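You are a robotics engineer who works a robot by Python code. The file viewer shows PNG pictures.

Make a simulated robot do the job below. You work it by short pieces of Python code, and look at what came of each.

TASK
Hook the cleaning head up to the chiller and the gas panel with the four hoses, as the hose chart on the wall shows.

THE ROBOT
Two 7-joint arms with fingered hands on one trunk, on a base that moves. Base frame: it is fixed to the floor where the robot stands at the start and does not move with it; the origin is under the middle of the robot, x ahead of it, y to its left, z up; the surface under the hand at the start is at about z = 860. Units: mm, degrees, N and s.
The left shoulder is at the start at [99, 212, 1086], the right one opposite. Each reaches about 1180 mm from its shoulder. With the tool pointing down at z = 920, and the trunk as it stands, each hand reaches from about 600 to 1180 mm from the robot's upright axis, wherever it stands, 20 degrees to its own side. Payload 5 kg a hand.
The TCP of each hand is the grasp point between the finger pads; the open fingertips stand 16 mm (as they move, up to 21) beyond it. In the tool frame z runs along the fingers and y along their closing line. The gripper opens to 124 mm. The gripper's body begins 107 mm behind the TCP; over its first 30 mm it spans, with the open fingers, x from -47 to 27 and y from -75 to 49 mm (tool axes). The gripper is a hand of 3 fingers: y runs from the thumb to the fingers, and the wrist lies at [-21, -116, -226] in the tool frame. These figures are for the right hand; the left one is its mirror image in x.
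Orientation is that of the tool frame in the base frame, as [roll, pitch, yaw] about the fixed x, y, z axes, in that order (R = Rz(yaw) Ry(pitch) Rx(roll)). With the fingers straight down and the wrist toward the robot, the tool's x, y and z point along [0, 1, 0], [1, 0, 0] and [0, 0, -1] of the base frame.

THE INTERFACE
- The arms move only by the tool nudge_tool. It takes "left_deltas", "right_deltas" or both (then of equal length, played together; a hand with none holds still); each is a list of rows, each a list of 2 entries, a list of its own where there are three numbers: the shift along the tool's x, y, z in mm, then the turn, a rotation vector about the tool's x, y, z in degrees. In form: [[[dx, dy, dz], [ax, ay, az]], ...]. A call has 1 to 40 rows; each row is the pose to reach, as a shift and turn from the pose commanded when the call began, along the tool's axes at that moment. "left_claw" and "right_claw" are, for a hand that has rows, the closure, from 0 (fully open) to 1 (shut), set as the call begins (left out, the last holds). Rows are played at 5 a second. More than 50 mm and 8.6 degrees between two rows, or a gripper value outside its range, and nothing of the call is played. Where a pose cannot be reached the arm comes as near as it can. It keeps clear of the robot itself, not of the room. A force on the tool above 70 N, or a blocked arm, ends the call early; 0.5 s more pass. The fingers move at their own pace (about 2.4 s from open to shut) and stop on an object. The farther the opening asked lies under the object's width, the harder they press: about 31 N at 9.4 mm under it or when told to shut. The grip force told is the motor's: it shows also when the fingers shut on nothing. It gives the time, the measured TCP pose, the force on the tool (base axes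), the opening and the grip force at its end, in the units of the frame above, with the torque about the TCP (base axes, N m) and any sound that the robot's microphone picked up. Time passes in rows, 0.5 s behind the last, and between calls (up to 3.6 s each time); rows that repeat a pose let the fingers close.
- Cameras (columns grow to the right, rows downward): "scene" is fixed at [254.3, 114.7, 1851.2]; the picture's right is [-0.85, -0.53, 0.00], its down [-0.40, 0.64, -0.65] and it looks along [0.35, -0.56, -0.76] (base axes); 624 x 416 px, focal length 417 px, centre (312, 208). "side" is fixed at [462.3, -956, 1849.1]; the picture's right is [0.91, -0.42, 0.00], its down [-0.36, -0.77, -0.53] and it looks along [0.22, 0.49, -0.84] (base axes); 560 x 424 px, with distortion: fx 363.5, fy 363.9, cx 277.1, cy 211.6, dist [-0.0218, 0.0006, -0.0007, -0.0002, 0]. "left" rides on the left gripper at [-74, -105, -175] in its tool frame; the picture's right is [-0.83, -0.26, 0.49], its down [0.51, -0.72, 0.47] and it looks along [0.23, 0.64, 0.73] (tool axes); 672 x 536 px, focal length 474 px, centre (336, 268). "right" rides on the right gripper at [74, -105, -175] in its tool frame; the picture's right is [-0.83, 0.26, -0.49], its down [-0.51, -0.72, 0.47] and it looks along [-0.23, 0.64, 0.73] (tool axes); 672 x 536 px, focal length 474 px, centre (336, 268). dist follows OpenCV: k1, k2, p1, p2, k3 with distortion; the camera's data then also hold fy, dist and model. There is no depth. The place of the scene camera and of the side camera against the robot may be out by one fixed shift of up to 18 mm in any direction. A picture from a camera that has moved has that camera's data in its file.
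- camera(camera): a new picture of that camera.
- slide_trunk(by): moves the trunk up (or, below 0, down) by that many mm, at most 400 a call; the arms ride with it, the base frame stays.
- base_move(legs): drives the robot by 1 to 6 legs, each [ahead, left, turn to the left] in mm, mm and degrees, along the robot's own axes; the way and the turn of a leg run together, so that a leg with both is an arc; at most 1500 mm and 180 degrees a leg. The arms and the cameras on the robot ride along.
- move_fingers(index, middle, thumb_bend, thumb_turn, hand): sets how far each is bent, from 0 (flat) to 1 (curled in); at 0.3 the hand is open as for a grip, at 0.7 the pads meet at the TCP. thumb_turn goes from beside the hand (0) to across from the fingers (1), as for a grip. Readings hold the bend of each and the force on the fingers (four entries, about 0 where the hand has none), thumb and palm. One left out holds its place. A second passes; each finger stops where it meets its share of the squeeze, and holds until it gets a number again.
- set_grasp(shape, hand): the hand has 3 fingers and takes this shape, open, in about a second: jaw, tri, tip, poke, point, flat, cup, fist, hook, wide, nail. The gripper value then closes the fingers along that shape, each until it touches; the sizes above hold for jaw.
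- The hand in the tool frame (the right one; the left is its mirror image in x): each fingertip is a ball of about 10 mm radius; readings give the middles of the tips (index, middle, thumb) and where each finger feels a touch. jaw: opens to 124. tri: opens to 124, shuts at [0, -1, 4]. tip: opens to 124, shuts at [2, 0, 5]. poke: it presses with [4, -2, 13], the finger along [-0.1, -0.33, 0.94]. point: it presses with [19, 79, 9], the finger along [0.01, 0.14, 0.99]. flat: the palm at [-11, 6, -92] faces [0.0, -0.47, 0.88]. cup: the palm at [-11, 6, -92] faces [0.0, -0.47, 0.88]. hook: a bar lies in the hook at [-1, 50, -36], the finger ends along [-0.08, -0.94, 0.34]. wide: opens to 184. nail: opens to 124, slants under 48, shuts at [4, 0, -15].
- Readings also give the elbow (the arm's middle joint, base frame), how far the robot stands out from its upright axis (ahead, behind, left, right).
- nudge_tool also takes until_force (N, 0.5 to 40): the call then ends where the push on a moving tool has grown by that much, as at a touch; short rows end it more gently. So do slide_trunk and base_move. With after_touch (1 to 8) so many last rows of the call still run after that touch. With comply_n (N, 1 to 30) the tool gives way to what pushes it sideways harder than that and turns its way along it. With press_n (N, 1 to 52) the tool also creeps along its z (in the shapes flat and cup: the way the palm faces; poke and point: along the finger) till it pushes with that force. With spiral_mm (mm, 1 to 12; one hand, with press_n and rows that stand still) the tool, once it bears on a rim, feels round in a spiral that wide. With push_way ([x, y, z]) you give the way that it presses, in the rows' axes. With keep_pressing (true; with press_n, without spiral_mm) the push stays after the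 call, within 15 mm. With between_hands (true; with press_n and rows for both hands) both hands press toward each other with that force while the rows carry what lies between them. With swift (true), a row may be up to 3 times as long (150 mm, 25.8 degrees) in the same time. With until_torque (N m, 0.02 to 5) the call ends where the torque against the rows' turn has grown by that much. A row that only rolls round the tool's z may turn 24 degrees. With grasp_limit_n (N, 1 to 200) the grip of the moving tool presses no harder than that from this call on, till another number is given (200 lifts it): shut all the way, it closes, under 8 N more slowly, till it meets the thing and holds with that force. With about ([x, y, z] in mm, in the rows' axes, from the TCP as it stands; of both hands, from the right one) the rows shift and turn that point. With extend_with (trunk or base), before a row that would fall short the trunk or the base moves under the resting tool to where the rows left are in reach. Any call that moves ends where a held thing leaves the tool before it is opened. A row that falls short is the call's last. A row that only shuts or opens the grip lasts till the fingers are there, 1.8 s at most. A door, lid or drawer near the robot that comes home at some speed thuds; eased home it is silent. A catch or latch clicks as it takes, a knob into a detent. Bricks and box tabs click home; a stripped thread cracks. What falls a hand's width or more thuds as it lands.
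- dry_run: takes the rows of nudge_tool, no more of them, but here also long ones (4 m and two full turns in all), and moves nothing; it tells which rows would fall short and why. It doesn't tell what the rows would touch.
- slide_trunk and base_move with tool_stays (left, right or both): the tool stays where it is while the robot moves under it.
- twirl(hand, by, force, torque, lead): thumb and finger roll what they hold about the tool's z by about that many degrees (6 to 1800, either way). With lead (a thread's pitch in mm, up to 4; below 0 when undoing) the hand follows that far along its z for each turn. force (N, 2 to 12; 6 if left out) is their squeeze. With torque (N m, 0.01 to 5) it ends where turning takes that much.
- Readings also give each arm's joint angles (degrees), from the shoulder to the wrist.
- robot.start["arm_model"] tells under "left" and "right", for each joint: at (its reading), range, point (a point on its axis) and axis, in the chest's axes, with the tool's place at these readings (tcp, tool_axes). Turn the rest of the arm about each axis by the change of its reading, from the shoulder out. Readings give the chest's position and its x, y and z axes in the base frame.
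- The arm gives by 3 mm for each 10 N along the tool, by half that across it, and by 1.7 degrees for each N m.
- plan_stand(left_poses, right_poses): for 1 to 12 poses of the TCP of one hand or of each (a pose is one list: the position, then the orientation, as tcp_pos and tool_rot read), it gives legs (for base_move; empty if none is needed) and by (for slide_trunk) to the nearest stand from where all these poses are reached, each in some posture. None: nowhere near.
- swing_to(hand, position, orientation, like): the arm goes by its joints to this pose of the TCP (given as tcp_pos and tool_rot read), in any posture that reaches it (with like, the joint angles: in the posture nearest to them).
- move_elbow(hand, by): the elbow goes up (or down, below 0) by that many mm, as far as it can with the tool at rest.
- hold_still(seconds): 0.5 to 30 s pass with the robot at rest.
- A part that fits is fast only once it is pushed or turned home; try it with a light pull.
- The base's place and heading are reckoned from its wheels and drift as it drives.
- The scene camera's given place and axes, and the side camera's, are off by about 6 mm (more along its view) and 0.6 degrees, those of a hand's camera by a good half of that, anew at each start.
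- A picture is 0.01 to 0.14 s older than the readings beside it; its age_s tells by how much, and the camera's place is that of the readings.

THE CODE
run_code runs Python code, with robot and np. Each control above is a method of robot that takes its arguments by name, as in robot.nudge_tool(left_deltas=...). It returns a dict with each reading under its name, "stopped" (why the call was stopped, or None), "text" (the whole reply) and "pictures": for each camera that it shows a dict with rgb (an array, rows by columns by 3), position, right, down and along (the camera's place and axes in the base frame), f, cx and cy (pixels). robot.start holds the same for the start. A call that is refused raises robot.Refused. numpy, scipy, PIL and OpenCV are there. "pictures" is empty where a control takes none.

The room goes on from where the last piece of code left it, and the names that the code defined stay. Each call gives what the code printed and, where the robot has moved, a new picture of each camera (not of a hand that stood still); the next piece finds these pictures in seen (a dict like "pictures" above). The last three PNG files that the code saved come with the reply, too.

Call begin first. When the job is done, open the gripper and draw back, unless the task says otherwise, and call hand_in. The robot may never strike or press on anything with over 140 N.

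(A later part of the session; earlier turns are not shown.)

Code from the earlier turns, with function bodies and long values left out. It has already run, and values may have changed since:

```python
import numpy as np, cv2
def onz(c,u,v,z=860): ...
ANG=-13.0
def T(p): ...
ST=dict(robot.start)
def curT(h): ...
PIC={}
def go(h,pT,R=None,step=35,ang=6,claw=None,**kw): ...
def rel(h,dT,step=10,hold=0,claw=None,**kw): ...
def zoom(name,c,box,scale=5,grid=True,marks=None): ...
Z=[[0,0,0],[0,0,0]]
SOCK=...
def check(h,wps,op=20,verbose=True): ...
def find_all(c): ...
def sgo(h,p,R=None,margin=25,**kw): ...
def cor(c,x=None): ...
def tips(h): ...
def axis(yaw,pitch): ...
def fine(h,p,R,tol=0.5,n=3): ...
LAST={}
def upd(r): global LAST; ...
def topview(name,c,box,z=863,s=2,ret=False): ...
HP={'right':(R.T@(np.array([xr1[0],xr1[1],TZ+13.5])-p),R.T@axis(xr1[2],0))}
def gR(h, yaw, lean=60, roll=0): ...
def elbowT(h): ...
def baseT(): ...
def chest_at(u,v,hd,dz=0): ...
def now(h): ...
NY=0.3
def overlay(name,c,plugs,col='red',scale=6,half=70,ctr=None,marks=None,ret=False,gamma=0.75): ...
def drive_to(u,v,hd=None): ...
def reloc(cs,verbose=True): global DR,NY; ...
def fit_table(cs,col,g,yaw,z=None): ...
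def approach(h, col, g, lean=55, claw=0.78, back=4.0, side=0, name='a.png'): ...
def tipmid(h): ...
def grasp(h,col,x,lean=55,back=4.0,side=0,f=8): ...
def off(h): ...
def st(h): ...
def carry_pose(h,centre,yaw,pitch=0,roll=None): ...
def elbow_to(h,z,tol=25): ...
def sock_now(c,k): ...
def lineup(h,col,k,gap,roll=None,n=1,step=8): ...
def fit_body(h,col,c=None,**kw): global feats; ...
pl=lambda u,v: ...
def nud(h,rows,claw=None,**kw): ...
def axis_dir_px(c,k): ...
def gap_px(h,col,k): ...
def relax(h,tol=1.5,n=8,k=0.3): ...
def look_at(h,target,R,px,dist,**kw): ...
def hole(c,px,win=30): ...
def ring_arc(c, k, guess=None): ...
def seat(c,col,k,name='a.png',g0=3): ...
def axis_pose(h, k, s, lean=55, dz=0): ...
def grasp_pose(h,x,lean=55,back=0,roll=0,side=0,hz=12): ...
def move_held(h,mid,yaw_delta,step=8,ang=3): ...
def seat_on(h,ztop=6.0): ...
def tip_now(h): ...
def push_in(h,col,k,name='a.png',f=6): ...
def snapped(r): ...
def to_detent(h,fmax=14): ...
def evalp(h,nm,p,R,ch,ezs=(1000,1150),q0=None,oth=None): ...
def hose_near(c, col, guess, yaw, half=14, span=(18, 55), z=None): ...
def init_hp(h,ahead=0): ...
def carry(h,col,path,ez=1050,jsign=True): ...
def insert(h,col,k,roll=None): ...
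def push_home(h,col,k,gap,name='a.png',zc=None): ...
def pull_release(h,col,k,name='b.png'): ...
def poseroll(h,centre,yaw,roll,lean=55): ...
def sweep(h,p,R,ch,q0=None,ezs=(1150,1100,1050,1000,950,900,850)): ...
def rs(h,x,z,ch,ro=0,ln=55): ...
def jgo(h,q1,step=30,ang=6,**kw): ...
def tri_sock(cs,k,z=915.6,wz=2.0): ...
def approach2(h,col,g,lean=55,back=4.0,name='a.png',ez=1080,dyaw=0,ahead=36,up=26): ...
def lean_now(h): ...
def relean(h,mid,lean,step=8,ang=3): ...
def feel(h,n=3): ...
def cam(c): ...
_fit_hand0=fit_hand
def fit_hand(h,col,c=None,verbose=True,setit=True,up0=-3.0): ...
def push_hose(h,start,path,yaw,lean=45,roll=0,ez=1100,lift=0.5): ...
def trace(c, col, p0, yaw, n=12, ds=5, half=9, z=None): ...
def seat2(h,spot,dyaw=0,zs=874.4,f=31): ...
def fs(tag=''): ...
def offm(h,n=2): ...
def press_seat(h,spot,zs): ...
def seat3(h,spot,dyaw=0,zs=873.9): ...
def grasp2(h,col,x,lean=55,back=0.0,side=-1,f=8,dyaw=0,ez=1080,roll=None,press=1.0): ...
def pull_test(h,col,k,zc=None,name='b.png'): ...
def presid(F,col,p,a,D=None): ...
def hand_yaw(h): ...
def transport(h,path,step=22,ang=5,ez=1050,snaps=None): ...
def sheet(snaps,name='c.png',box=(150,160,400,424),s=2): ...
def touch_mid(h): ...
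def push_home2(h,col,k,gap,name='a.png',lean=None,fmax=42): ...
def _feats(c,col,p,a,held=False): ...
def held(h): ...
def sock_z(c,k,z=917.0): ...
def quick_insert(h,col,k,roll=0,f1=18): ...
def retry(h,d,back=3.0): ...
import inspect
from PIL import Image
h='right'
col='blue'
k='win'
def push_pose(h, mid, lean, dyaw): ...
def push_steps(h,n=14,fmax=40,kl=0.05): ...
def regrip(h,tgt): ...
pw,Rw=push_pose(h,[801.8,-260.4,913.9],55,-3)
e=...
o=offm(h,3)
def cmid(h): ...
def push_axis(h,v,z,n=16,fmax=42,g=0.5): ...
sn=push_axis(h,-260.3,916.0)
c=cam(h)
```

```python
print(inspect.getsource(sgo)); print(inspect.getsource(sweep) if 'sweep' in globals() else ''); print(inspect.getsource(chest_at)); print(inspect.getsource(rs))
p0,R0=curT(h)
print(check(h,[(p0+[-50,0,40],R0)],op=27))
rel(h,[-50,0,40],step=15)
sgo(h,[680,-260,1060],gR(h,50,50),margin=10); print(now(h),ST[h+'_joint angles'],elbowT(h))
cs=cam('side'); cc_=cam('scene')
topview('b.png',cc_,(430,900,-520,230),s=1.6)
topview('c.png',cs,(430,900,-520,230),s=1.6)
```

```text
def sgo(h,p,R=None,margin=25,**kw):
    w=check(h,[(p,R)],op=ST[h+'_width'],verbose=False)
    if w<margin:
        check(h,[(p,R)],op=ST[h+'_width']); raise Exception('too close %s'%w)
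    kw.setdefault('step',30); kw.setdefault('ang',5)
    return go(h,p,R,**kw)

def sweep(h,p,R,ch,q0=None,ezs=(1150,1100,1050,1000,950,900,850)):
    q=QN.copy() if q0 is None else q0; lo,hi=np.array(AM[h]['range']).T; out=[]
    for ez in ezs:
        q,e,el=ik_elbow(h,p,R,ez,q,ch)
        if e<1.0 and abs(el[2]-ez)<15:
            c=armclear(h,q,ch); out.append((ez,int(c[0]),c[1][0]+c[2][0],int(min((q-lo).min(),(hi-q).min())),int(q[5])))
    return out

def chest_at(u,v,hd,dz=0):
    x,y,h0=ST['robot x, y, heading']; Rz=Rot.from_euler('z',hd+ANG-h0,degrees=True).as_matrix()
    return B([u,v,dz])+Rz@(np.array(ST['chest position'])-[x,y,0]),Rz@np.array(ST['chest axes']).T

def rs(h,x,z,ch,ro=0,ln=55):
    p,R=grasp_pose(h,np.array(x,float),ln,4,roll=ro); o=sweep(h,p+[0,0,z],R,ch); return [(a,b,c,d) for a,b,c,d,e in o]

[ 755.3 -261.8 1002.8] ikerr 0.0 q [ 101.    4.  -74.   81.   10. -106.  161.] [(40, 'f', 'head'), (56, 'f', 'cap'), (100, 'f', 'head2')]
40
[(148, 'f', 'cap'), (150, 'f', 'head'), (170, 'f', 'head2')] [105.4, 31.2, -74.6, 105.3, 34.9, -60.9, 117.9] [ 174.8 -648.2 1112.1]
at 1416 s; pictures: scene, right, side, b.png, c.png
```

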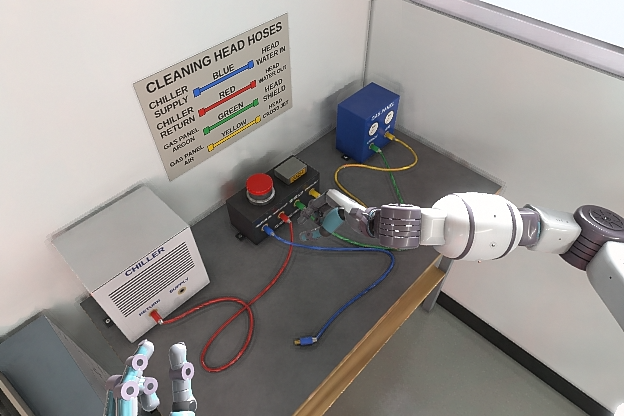

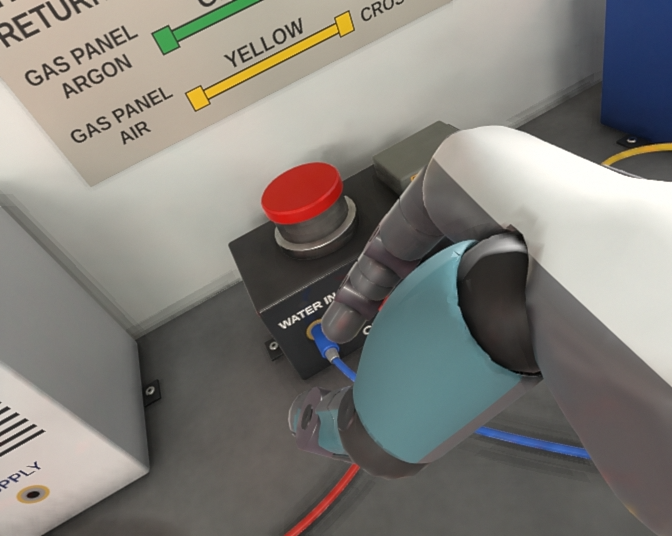

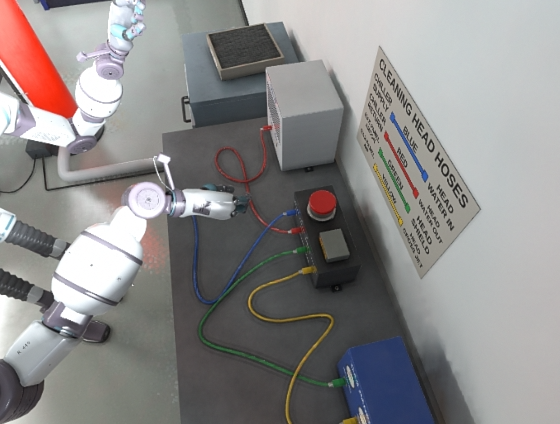

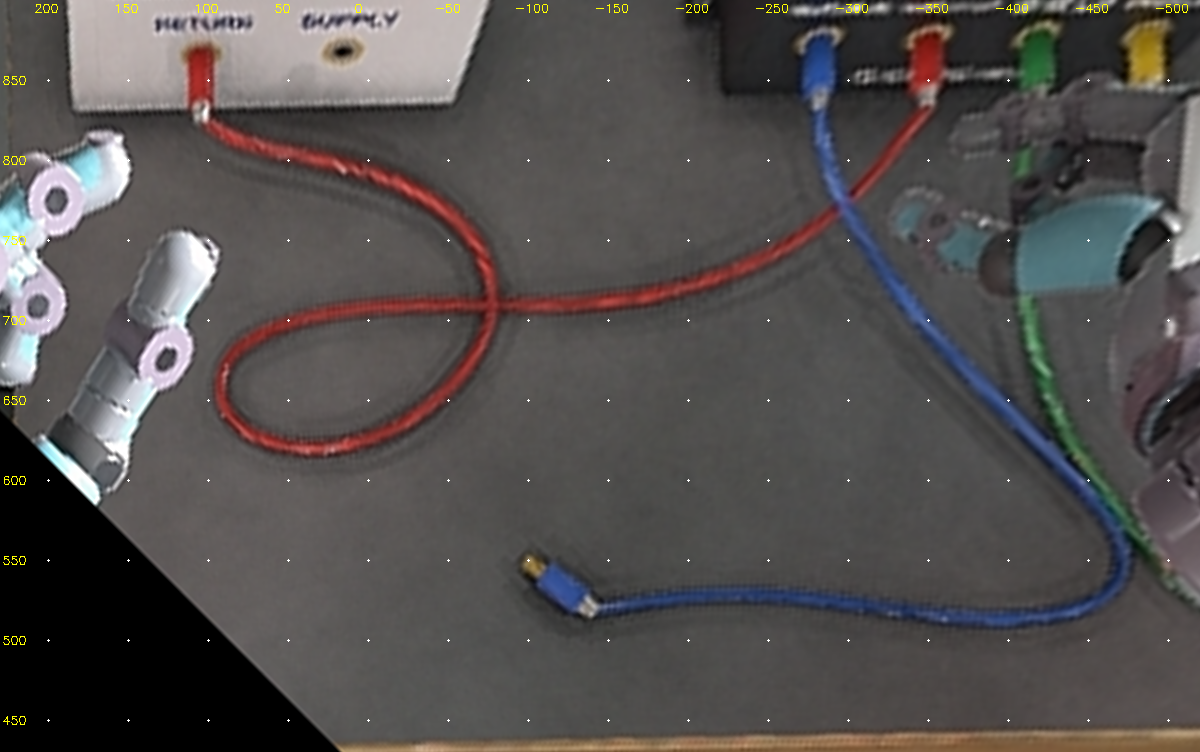

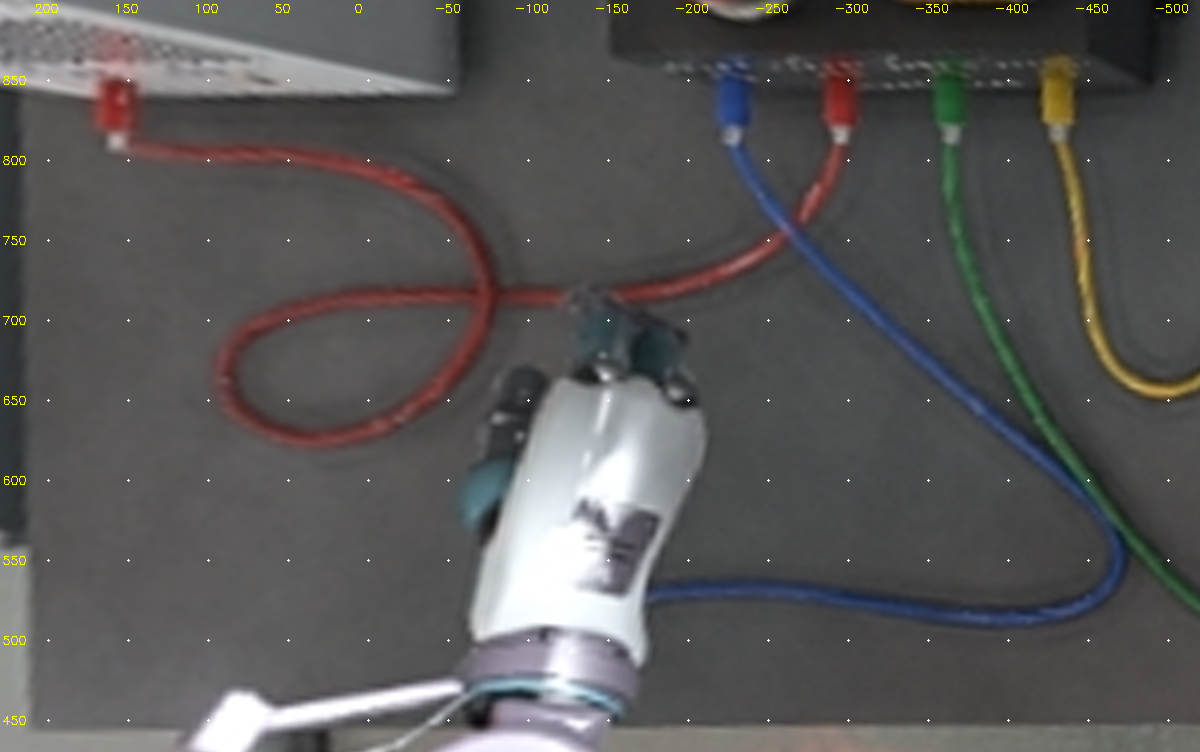

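```python
print(ANG,baseT(),{k_:v for k_,v in ST.items() if 'stand' in k_ or 'out' in k_})
ccs=cor(cs)
for px in [(65,140),(50,185),(160,165),(30,150),(90,330),(115,295)]: print(px,T(onz(ccs,px[0],px[1],0)))
for b in [(-147,-79,-19.7),(-147,50,-20),(-140,120,-20),(-130,200,-22),(-130,200,-10),(-160,120,-5),(-160,60,0)]:
    ch=chest_at(*b); print(b)
    for nm,xx,z in [('pick',(538,-115,50),0),('seat',(625,15,75),8),('mid',(700,10,35),50),('ins',(820,23,0),44),('ins-3',(800,23,-3),44)]:
        print('   ',nm,rs(h,xx,z,ch))
zoom('a.png',cs,(0,0,280,424),2)
```

```text
-13.0 (np.float64(-146.8333068219455), np.float64(-79.26178150743527), -19.799999999999997) {'stands out': [887.0, 270.0, 590.0, 513.0], "left joints allow a turn about the tool's z of": [260.0, -20.0], "right joints allow a turn about the tool's z of": [100.0, -360.0], 'right hand out of reach, approached as far as the arm can': 'row 1', 'left hand out of reach, approached as far as the arm can': 'row 1 (row 1: joint 6, 7 at its end (1 is at the shoulder); short by 9.0 mm and 0.0 degrees)'}
(65, 140) [-412.6 1194.1    0. ]
(50, 185) [-467.4  810.2    0. ]
(160, 165) [228.2 829.6   0. ]
(30, 150) [-640.4 1149.2   -0. ]
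(90, 330) [-158.8 -177.9    0. ]
(115, 295) [-39.  -16.3   0. ]
(-147, -79, -19.7)
    pick [(1150, 150, 'ft', 0), (1100, 143, 'ft', 7), (1050, 137, 'ft', 14), (1000, 133, 'ft', 22), (950, 131, 'ft', 23), (900, 132, 'ft', 23), (850, 135, 'ft', 23)]
    seat [(1150, 107, 'ft', 15), (1100, 95, 'ft', 26), (1050, 81, 'ft', 36), (1000, 68, 'ft', 37), (950, 56, 'ft', 36), (900, 47, 'ft', 33), (850, 41, 'ft', 29)]
    mid [(1150, 135, 'ft', 2), (1100, 119, 'ft', 9), (1050, 99, 'ft', 16), (1000, 78, 'ft', 20), (950, 60, 'ft', 18), (900, 47, 'ft', 15), (850, 46, 'ft', 9)]
    ins []
    ins-3 []
(-147, 50, -20)
    pick [(1150, 164, 'ft', 5), (1100, 161, 'ft', 13), (1050, 159, 'ft', 21), (1000, 157, 'ft', 21), (950, 155, 'ft', 21), (900, 154, 'ft', 21), (850, 153, 'ft', 21)]
    seat [(1150, 109, 'ft', 20), (1100, 101, 'ft', 33), (1050, 89, 'ft', 40), (1000, 78, 'ft', 40), (950, 67, 'ft', 40), (900, 59, 'ft', 40), (850, 53, 'ft', 39)]
    mid [(1150, 136, 'ft', 5), (1100, 120, 'ft', 12), (1050, 104, 'ft', 19), (1000, 85, 'ft', 27), (950, 68, 'ft', 32), (900, 55, 'ft', 28), (850, 49, 'ft', 23)]
    ins [(1100, 114, 'ft', 3), (1050, 90, 'ft', 5), (1000, 64, 'ft', 2)]
    ins-3 [(1100, 114, 'ft', 1), (1050, 90, 'ft', 5), (1000, 64, 'ft', 3)]
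(-140, 120, -20)
    pick [(1150, 171, 'ft', 8), (1100, 168, 'ft', 17), (1050, 166, 'ft', 21), (1000, 164, 'ft', 21), (950, 162, 'ft', 21), (900, 161, 'ft', 21), (850, 159, 'ft', 21)]
    seat [(1150, 110, 'ft', 24), (1100, 103, 'ft', 39), (1050, 95, 'ft', 39), (1000, 84, 'ft', 39), (950, 74, 'ft', 39), (900, 66, 'ft', 39), (850, 59, 'ft', 39)]
    mid [(1150, 137, 'ft', 6), (1100, 122, 'ft', 14), (1050, 106, 'ft', 21), (1000, 90, 'ft', 29), (950, 74, 'ft', 36), (900, 61, 'ft', 35), (850, 54, 'ft', 30)]
    ins [(1100, 114, 'ft', 3), (1050, 91, 'ft', 10), (1000, 65, 'ft', 12), (950, 40, 'ft', 7)]
    ins-3 [(1100, 114, 'ft', 0), (1050, 91, 'ft', 8), (1000, 66, 'ft', 13), (950, 40, 'ft', 8), (900, 21, 'ft', 0)]
(-130, 200, -22)
    pick [(1150, 179, 'ft', 12), (1100, 177, 'ft', 23), (1050, 174, 'ft', 23), (1000, 172, 'ft', 23), (950, 170, 'ft', 23), (900, 168, 'ft', 23), (850, 165, 'ft', 23)]
    seat [(1150, 112, 'ft', 33), (1100, 105, 'ft', 41), (1050, 98, 'ft', 41), (1000, 91, 'ft', 41), (950, 83, 'ft', 41), (900, 75, 'ft', 41), (850, 66, 'ft', 41)]
    mid [(1150, 140, 'ft', 9), (1100, 125, 'ft', 17), (1050, 110, 'ft', 24), (1000, 96, 'ft', 32), (950, 82, 'ft', 40), (900, 70, 'ft', 40), (850, 59, 'ft', 34)]
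    ins [(1100, 114, 'ft', 4), (1050, 91, 'ft', 11), (1000, 66, 'ft', 19), (950, 41, 'ft', 15), (900, 16, 'ft', 5)]
    ins-3 [(1100, 114, 'ft', 1), (1050, 91, 'ft', 9), (1000, 66, 'ft', 16), (950, 42, 'ft', 16), (900, 17, 'ft', 8)]
(-130, 200, -10)
    pick [(1150, 178, 'ft', 12), (1100, 176, 'ft', 18), (1050, 174, 'ft', 18), (1000, 172, 'ft', 18), (950, 170, 'ft', 18), (900, 167, 'ft', 18), (850, 165, 'ft', 18)]
    seat [(1150, 111, 'ft', 30), (1100, 104, 'ft', 34), (1050, 97, 'ft', 34), (1000, 90, 'ft', 34), (950, 81, 'ft', 34), (900, 72, 'ft', 34), (850, 64, 'ft', 34)]
    mid [(1150, 138, 'ft', 8), (1100, 122, 'ft', 15), (1050, 107, 'ft', 22), (1000, 93, 'ft', 30), (950, 78, 'ft', 33), (900, 65, 'ft', 33), (850, 55, 'ft', 33)]
    ins [(1100, 114, 'ft', 1), (1050, 91, 'ft', 8), (1000, 67, 'ft', 14), (950, 42, 'ft', 16), (900, 10, 'ft', 20), (850, -2, 'ft', 8)]
    ins-3 [(1100, 111, 'ft', 0), (1050, 91, 'ft', 6), (1000, 67, 'ft', 10), (950, 42, 'ft', 11), (900, 12, 'ft', 15), (850, -3, 'ft', 9)]
(-160, 120, -5)
    pick [(1150, 169, 'ft', 8), (1100, 167, 'ft', 16), (1050, 165, 'ft', 16), (1000, 164, 'ft', 16), (950, 162, 'ft', 16), (900, 160, 'ft', 16), (850, 159, 'ft', 16)]
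    seat [(1150, 109, 'ft', 23), (1100, 102, 'ft', 34), (1050, 93, 'ft', 34), (1000, 82, 'ft', 34), (950, 72, 'ft', 34), (900, 64, 'ft', 34), (850, 57, 'ft', 34)]
    mid [(1150, 136, 'ft', 5), (1100, 120, 'ft', 12), (1050, 104, 'ft', 19), (1000, 86, 'ft', 27), (950, 69, 'ft', 33), (900, 55, 'ft', 34), (850, 46, 'ft', 35)]
    ins [(1100, 114, 'ft', 0), (1050, 91, 'ft', 8), (1000, 66, 'ft', 13), (950, 40, 'ft', 15), (900, 10, 'ft', 18)]
    ins-3 [(1100, 110, 'ft', 0), (1050, 91, 'ft', 5), (1000, 67, 'ft', 9), (950, 41, 'ft', 11), (900, 11, 'ft', 16)]
(-160, 60, 0)
    pick [(1150, 162, 'ft', 4), (1100, 160, 'ft', 13), (1050, 158, 'ft', 13), (1000, 156, 'ft', 13), (950, 155, 'ft', 13), (900, 154, 'ft', 13), (850, 153, 'ft', 13)]
    seat [(1150, 108, 'ft', 18), (1100, 99, 'ft', 31), (1050, 86, 'ft', 31), (1000, 74, 'ft', 31), (950, 64, 'ft', 31), (900, 55, 'ft', 31), (850, 49, 'ft', 31)]
    mid [(1150, 134, 'ft', 2), (1100, 118, 'ft', 9), (1050, 99, 'ft', 17), (1000, 79, 'ft', 24), (950, 61, 'ft', 28), (900, 46, 'ft', 29), (850, 36, 'ft', 30)]
    ins [(1100, 111, 'ft', 0), (1050, 91, 'ft', 6), (1000, 66, 'ft', 10), (950, 40, 'ft', 12), (900, 8, 'ft', 18)]
    ins-3 [(1050, 91, 'ft', 3), (1000, 67, 'ft', 5), (950, 41, 'ft', 7), (900, 9, 'ft', 14)]
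at 1416 s; pictures: a.png
```

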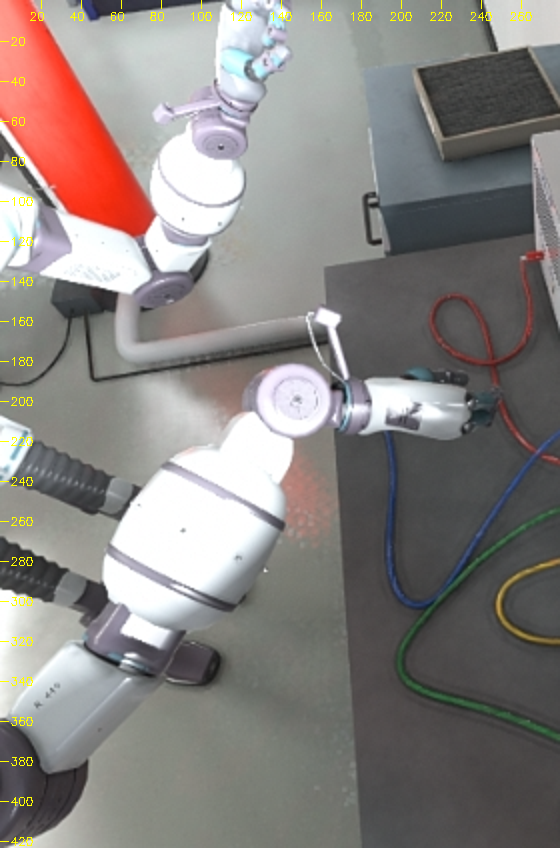

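```python
print(elbowT('left'),curT('left')[0])
drive_to(-130,200,-21)
cs=cam('side'); cc_=cam('scene'); c1=cam(h); print(now(h),now('left'))
Image.fromarray(c1['rgb']).save('a.png'); print(find_all(cor(c1)))
```

```text
[ 97.5 339.7 806.3] [ 513.   157.1 1331.3]
base None [-132.8  202.9  -20.5]
[(122, 'f', 'chiller'), (161, 'p', 'chiller'), (188, 'f', 'table')] [(247, 'fore', 'cab'), (273, 'w', 'cab'), (334, 'fore', 'table')]
{'supply': (302.31090354919434, 350.0219326019287, 27.732738494873047)}
at 1420 s; pictures: scene, right, left, side, a.png
```

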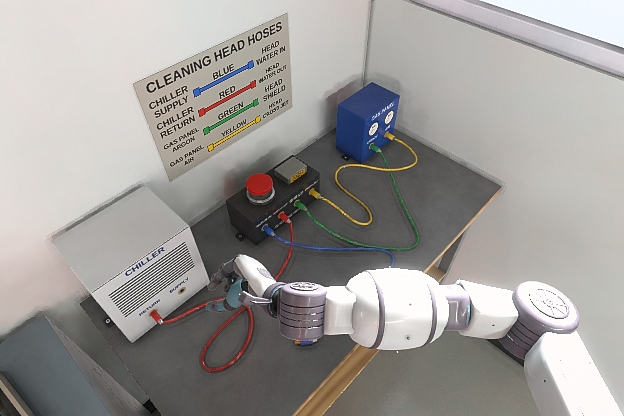

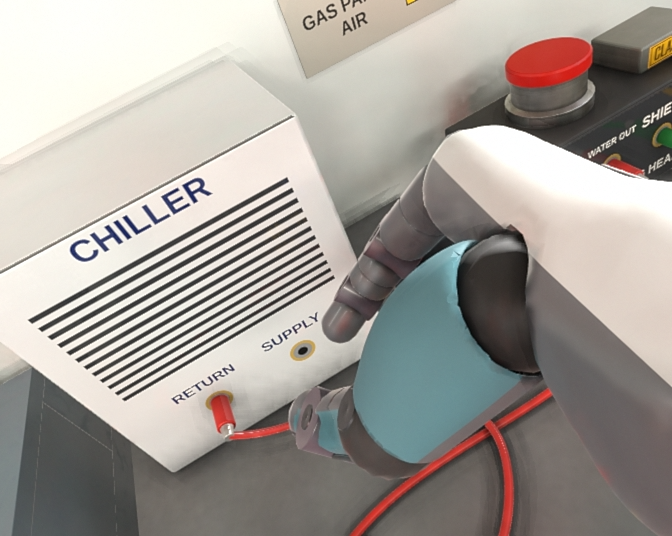

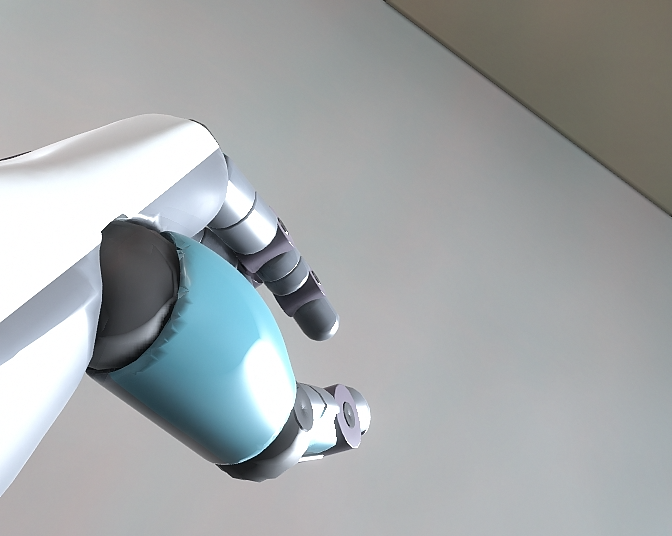

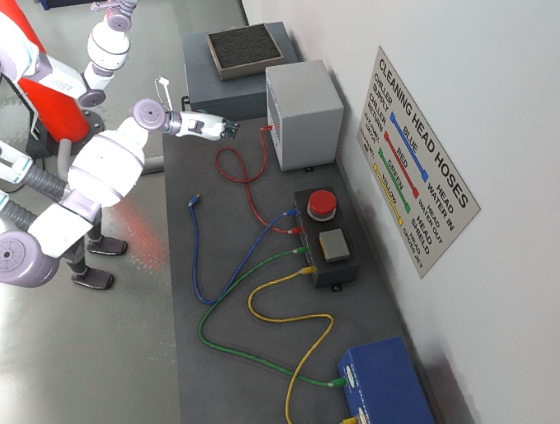

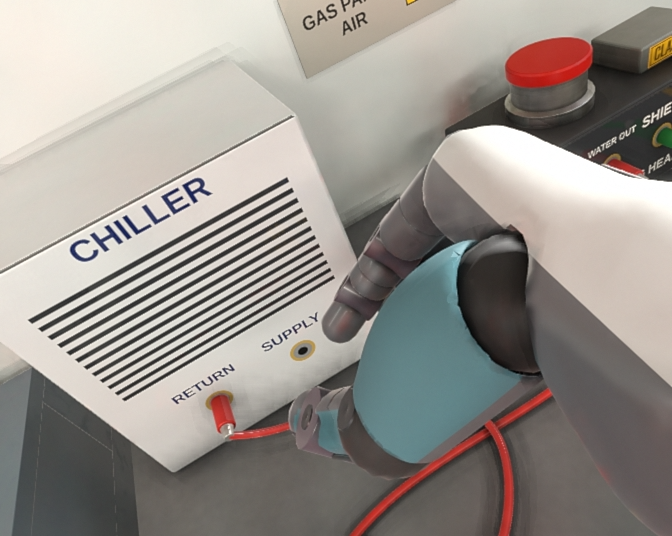

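```python
k='supply'
pg,Rg=grasp_pose(h,np.array([745,23,5.]),52,0); sgo(h,pg+[0,0,62],Rg,margin=15); elbow_to(h,1030,30); upd(robot.hold_still(seconds=.6))
c2=cam(h); print(now(h),ST[h+'_joint angles'])
SOCK[k]=tri_sock([c1,c2],k,z=916.3); sock_z(c2,k)
Image.fromarray(c2['rgb']).save('a.png')
```

```text
[(63, 'f', 'table'), (90, 'f', 'chiller'), (98, 'fore', 'table')] [96.4, 7.2, -79.1, 86.6, 5.5, -101.0, 154.4]
supply [842.8  21.7 916.4] was [839.1  23.1 916.8] res [ 1.1  0.  -0.4  0.5  0.3]
supply socket [842.1  21.7 917. ] moved [-0.7 -0.   0.6]
at 1423 s; pictures: scene, right, side, a.png
```

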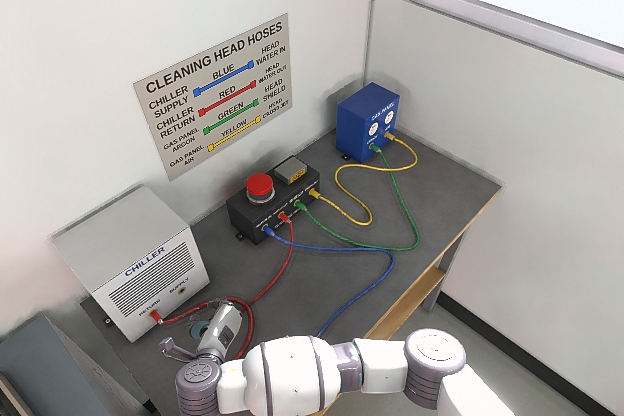

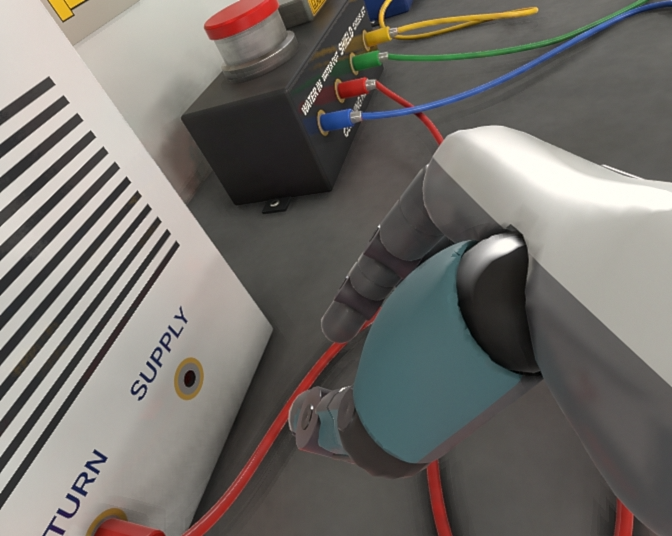

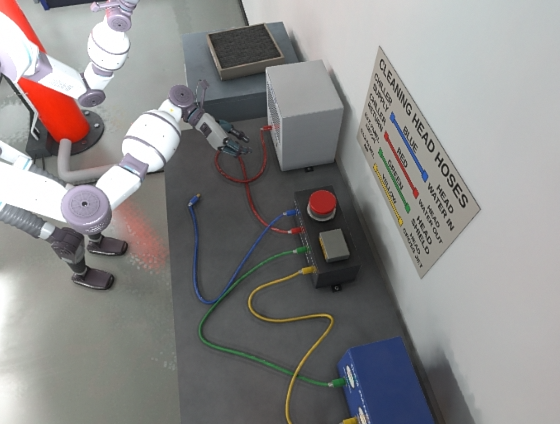

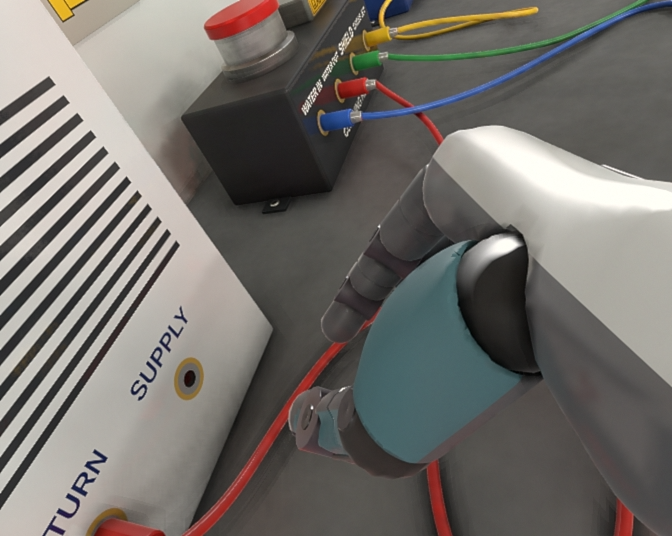

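```python
pg,Rg=grasp_pose(h,np.array([585,-45,72.]),55,0); sgo(h,pg+[0,0,70],Rg,margin=10); elbow_to(h,1040,30); upd(robot.hold_still(seconds=.6))
c3=cam(h); Image.fromarray(c3['rgb']).save('b.png')
topview('c.png',c3,(520,740,-120,120),s=4)
try: print(trace(c3,'red',[634,-20],115,n=20))
except Exception as e: print(e)
x=approach2(h,'blue',[540,-115,50],lean=56,ez=1040,ahead=52,up=30)
```

```text
too many indices for array: array is 1-dimensional, but 2 were indexed
plug [ 539.7 -117.5   53. ] 0.29 [(33, 'f', 'table'), (66, 'p', 'table'), (131, 'w', 'table')] [70.5, 58.8, -58.9, 124.3, 16.7, -44.9, 122.6]
at 1430 s; pictures: scene, right, side, b.png, c.png, a.png
```

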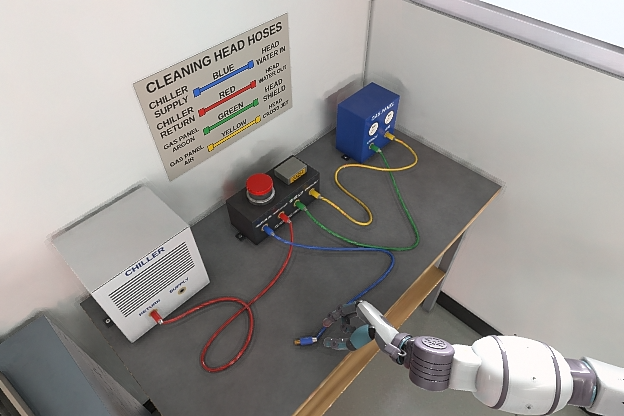

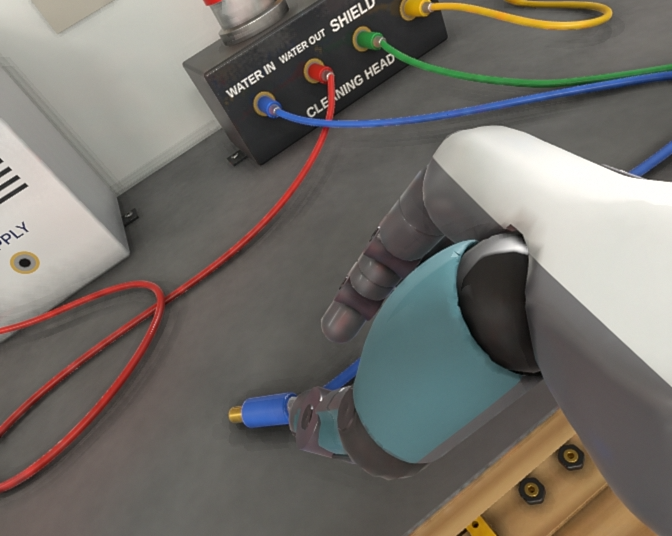

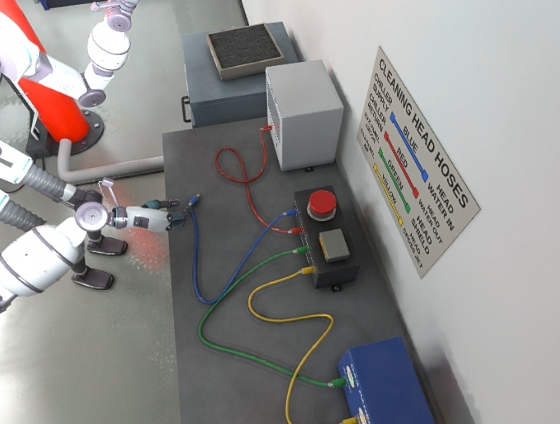

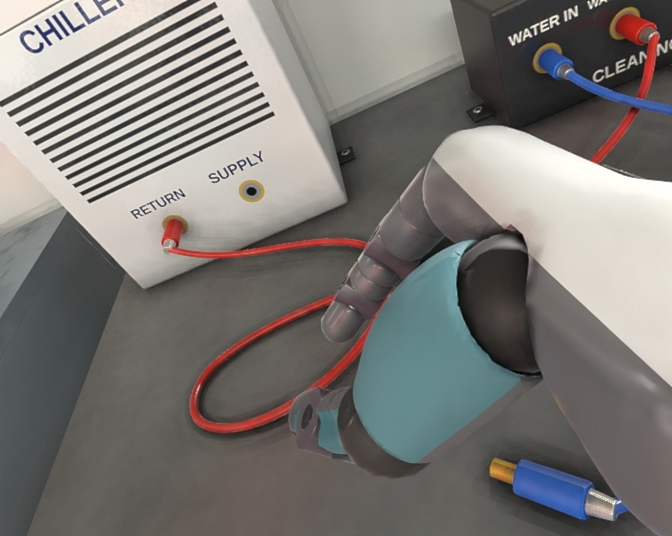

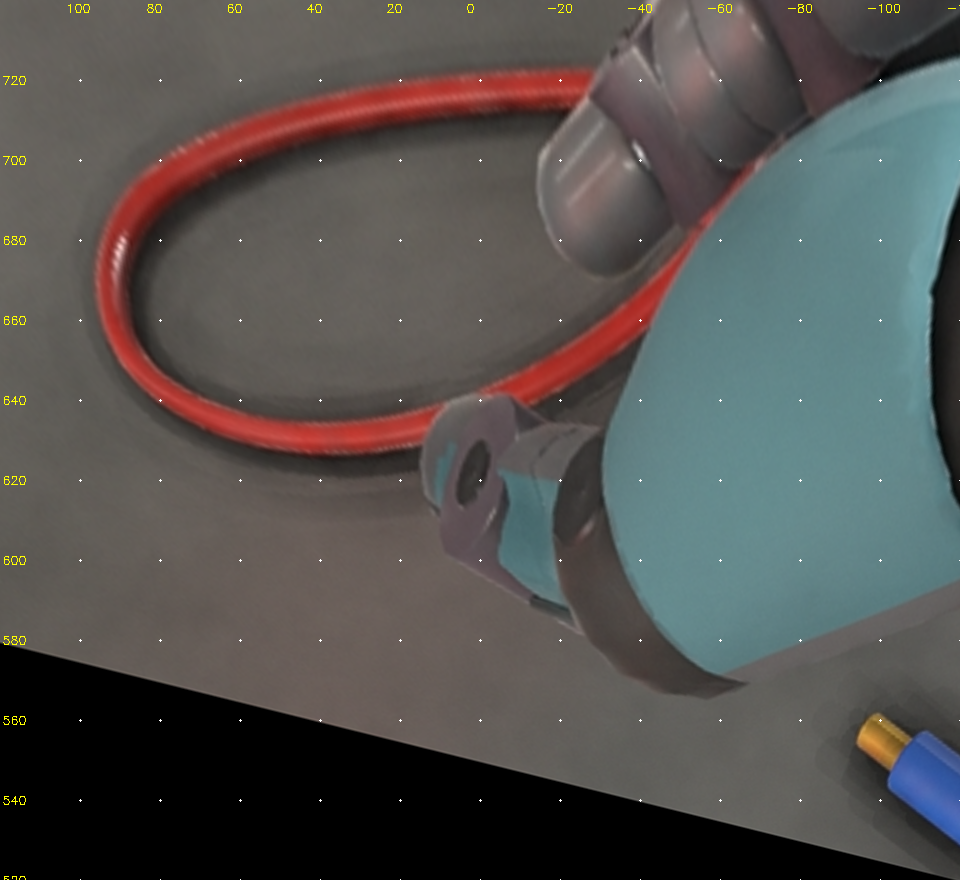

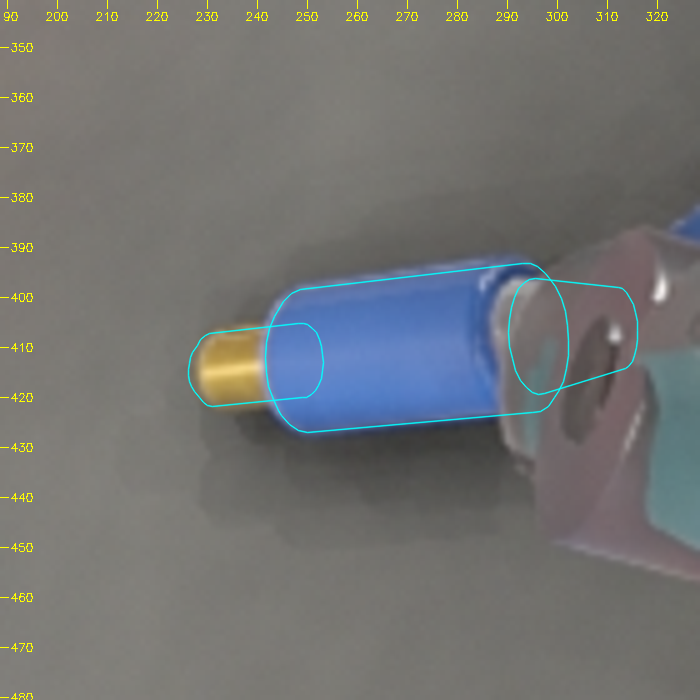

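```python
t3=trace(c3,'red',[632,22],95,n=10); print(t3)
t4=trace(PIC[h],'red',[645,-15],118,n=14); print(t4)
```

```text
[[630.7  26.9  96.7]
 [630.3  31.9  93.6]
 [630.   36.9  92.9]
 [629.8  41.9  87.5]
 [630.5  46.9  82.2]
 [631.2  51.9  80.3]
 [632.2  56.8  77.3]
 [633.4  61.7  73.1]]
[[647.3  -8.1 112.9]
 [645.1  -3.6 116.6]
 [642.9   0.9 113. ]
 [641.2   5.6 111.4]
 [639.2  10.2 109.9]
 [637.8  15.  106.1]
 [636.4  19.8 105.1]
 [635.1  24.7 103.9]
 [634.   29.6  99.3]
 [633.5  34.6  95.9]
 [633.   39.6  93.6]
 [632.9  44.6  86.8]]
at 1430 s; pictures: none, as the robot has not moved
```

```python
c4=PIC[h]
for z in (863.5,866,869,872):
    a_=trace(c3,'red',[630-(z-863.5),22],95,n=8,z=z); b_=trace(c4,'red',[645-(z-863.5)*1.5,-15],118,n=16,z=z)
    print(z,[ (round(np.interp(v,a_[:,1],a_[:,0]),1),round(np.interp(v,b_[:,1],b_[:,0]),1)) for v in (30,36,42)])
print(T(c3['position']),T(c4['position']))
print(trace(c4,'red',[716,-190],95,n=18))
```

```text
863.5 [(np.float64(630.5), np.float64(634.0)), (np.float64(630.1), np.float64(633.4)), (np.float64(629.8), np.float64(632.9))]
866 [(np.float64(628.5), np.float64(630.2)), (np.float64(628.1), np.float64(629.6)), (np.float64(628.1), np.float64(629.6))]
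869 [(np.float64(626.1), np.float64(625.8)), (np.float64(625.7), np.float64(625.4)), (np.float64(626.1), np.float64(625.6))]
872 [(np.float64(623.7), np.float64(621.3)), (np.float64(623.4), np.float64(621.3)), (np.float64(624.1), np.float64(621.8))]
[ 446.6  -98.3 1105.5] [ 356.6 -156.9 1065. ]
[[ 723.6 -154.2   76.7]
 [ 723.1 -149.2   98.4]
 [ 722.1 -143.9  101.1]
 [ 721.1 -139.    98.6]
 [ 720.6 -134.    96.5]
 [ 719.9 -129.    95.3]
 [ 719.7 -124.    95.9]
 [ 718.9 -119.    96.1]
 [ 718.6 -114.    92.6]
 [ 718.5 -109.    92.1]]
at 1430 s; pictures: none, as the robot has not moved
```

```python
nud(h,[Z]*3,claw=0.8)
grasp2(h,'blue',x,lean=57,back=2.0,side=-1,ez=1040,f=8)
print('held',held(h),ST[h+'_width'])
ok=False
if held(h):
    move_held(h,[600,-122,876.5],8,step=10); st(h)
    if held(h): move_held(h,[662,-127,876.5],8,step=10); st(h)
    o=off(h)
    if held(h) and o and np.mean(o)>-3.6:
        ok=seat3(h,[718.6,-130],2)
        print('seated',ok,held(h))
        if ok:
            ok=transport(h,[([722,-105,925],55),([735,-30,930],25),([762,21,915],0)])
            print('transported',ok)
c=cam(h); Image.fromarray(c['rgb']).save('a.png')
```

```text
STOP: stopped in row 10 (right hand): the force on the tool changed by as much as was asked; the comm
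down [ 555.5 -134.2  871.6] [ 519.7 -104.8  873.4] [[-6.7, 22.4, 15.9], None, None] [(1, 'f', 'table'), (31, 'p', 'table'), (82, 'w', 'table')] [82.2, 55.1, -74.6, 118.6, 14.4, -40.3, 130.2]
w 12.5 gf 8.6 touch [[0.9, 6.3, 5.4], None, [-2.8, -10.4, 5.4]] ff [6.7, 0.0, 0.0, 0.1, 7.5, 0.0] tips [[2.7, 13.0, 4.8], [-13.2, -2.5, -70.0], [0.6, -17.8, 2.2]]
ahead 2.5851492376340612 mid z 873.2617509320507
held True 12.5
mid [ 598.1 -121.1  876.2] F [0.6 0.8 1. ] off [-1.6, -3.5] w 12.5 gf 7.7 6.2 6.0
mid [ 663.8 -128.   874.3] F [ 0.3 -0.1  0.2] off [-2.0, -3.3] w 12.5 gf 8.0 6.2 5.9
STOP: stopped in row 7 (right hand): the force on the tool changed by as much as was asked; the comma
mid [ 720.7 -128.6  876.6] F [1.1 1.  0.4] off [-3.5, -2.9] w 8.2 gf 7.8 7.0 6.2
mid [ 722.2 -129.1  873.9] F [0.3 1.1 0.2] off None w 11.1 gf 0.1 0.5 0.4
mid [ 721.5 -129.2  873.8] F [-0.4  1.2  0.4] off [-1.7, -1.2] w 9.3 gf 14.1 13.2 12.7
mid [ 720.9 -130.   883.2] F [ 0.4 -0.2 -0.1] off [-1.4, -0.7] w 9.3 gf 14.0 12.7 13.2
SEAT 0 -1.1666666666666665
STOP: stopped in row 7 (right hand): the force on the tool changed by as much as was asked; the comma
mid [ 719.7 -129.1  873.2] F [ 0.4 -0.2  1.5] off [-2.4, -0.7] w 9.3 gf 13.5 13.6 13.0
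mid [ 720.4 -129.2  874. ] F [-0.   0.1  0.3] off None w 13.5 gf 0.1 0.7 0.2
mid [ 720.6 -129.   874.6] F [ 0.1  0.2 -0.1] off [-2.3, -1.6] w 11.3 gf 14.3 11.7 11.7
mid [ 718.3 -130.5  886.8] F [-0.7 -0.3 -0.4] off [-2.2, -1.3] w 11.3 gf 14.4 12.3 12.5
SEAT 1 -1.8999999999999997
mid [ 721.1 -128.3  872.8] F [ 0.  -0.1  0.6] off [-0.9, -1.6] w 10.5 gf 13.6 13.4 12.2
mid [ 720.8 -128.1  872.9] F [0.5 0.2 0.5] off [-0.9, -2.9] w 14.7 gf 0.1 0.7 0.5
mid [ 720.8 -128.2  872.6] F [ 0.9 -0.9  1.6] off [-1.9, -2.4] w 9.1 gf 14.3 13.1 11.7
mid [ 719.9 -130.2  885.3] F [ 0.1  0.6 -0.7] off [-2.1, -1.0] w 8.8 gf 14.1 13.6 13.6
SEAT 2 -1.5
seated False True
at 1470 s; pictures: scene, right, side, a.png
```

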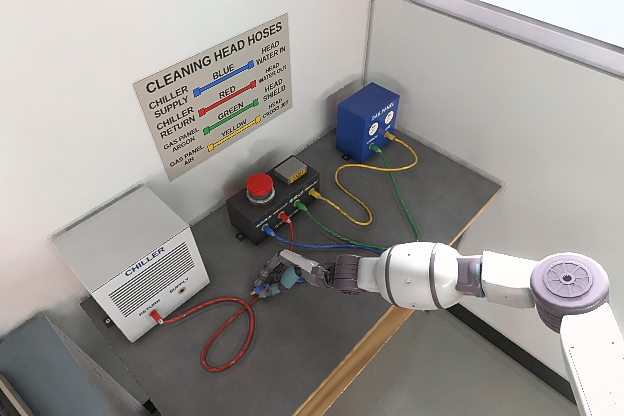

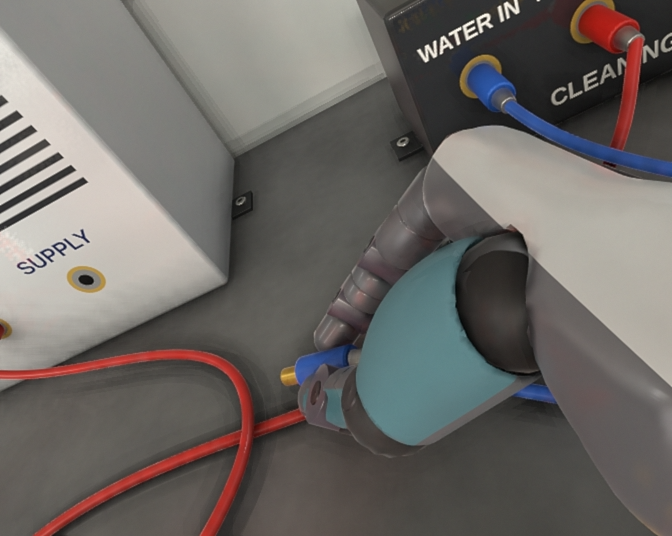

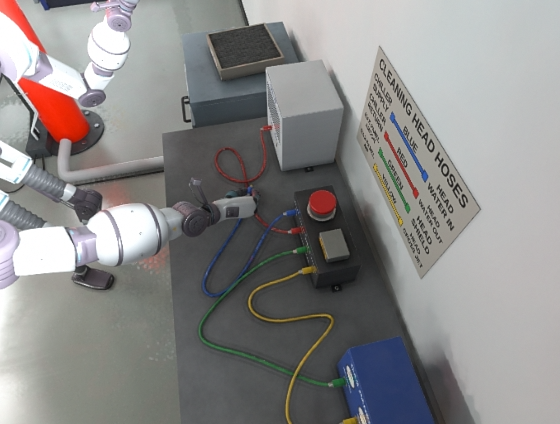

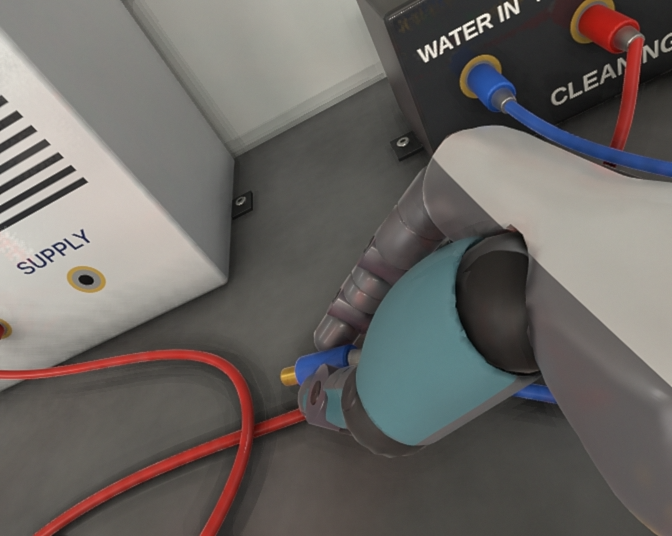

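```python
ft=np.array(ST[h+'_fingertips']); a0=np.array([0.62,-0.25,0.75]); HP[h]=((ft[0]+ft[2])/2,a0/np.linalg.norm(a0))
o=_fit_hand0(h,col,c,True,True,-1.5); overlay('b.png',c,[(o[1],o[2])],col,half=70,scale=6); print(hand_yaw(h),tips(h)[[0,2]],off(h))
print(trace(c,'red',[716,-40],-90,n=16))
topview('c.png',c,(660,780,-200,-40),s=6)
topview('a.png',cam('scene'),(560,860,-330,100),s=2.5)
```

```text
in hand [-2.5  1.4  8.4] [0.372, -0.069, 0.926] ahead 2.4 side 0.1 up -3.1 | yaw 70.2 pitch -11.3 tip [ 731.4 -103.3  874.3] res 0.31 82 53
69.8541938651419 [[ 734.3 -135.4  885.7]
 [ 705.8 -125.   884.4]] [-2.3, -0.7]
[[ 717.   -45.   -90.6]
 [ 716.9  -50.   -90.9]
 [ 716.9  -55.   -90.1]
 [ 716.9  -60.   -92.8]
 [ 716.4  -65.  -109.3]
 [ 713.4  -69.9 -116.1]
 [ 711.7  -74.5  -82.3]
 [ 715.   -81.8  -70.8]
 [ 715.9  -86.7  -86.5]
 [ 715.7  -92.1  -92.4]
 [ 715.5  -97.1  -92.3]]
at 1470 s; pictures: b.png, c.png, a.png
```

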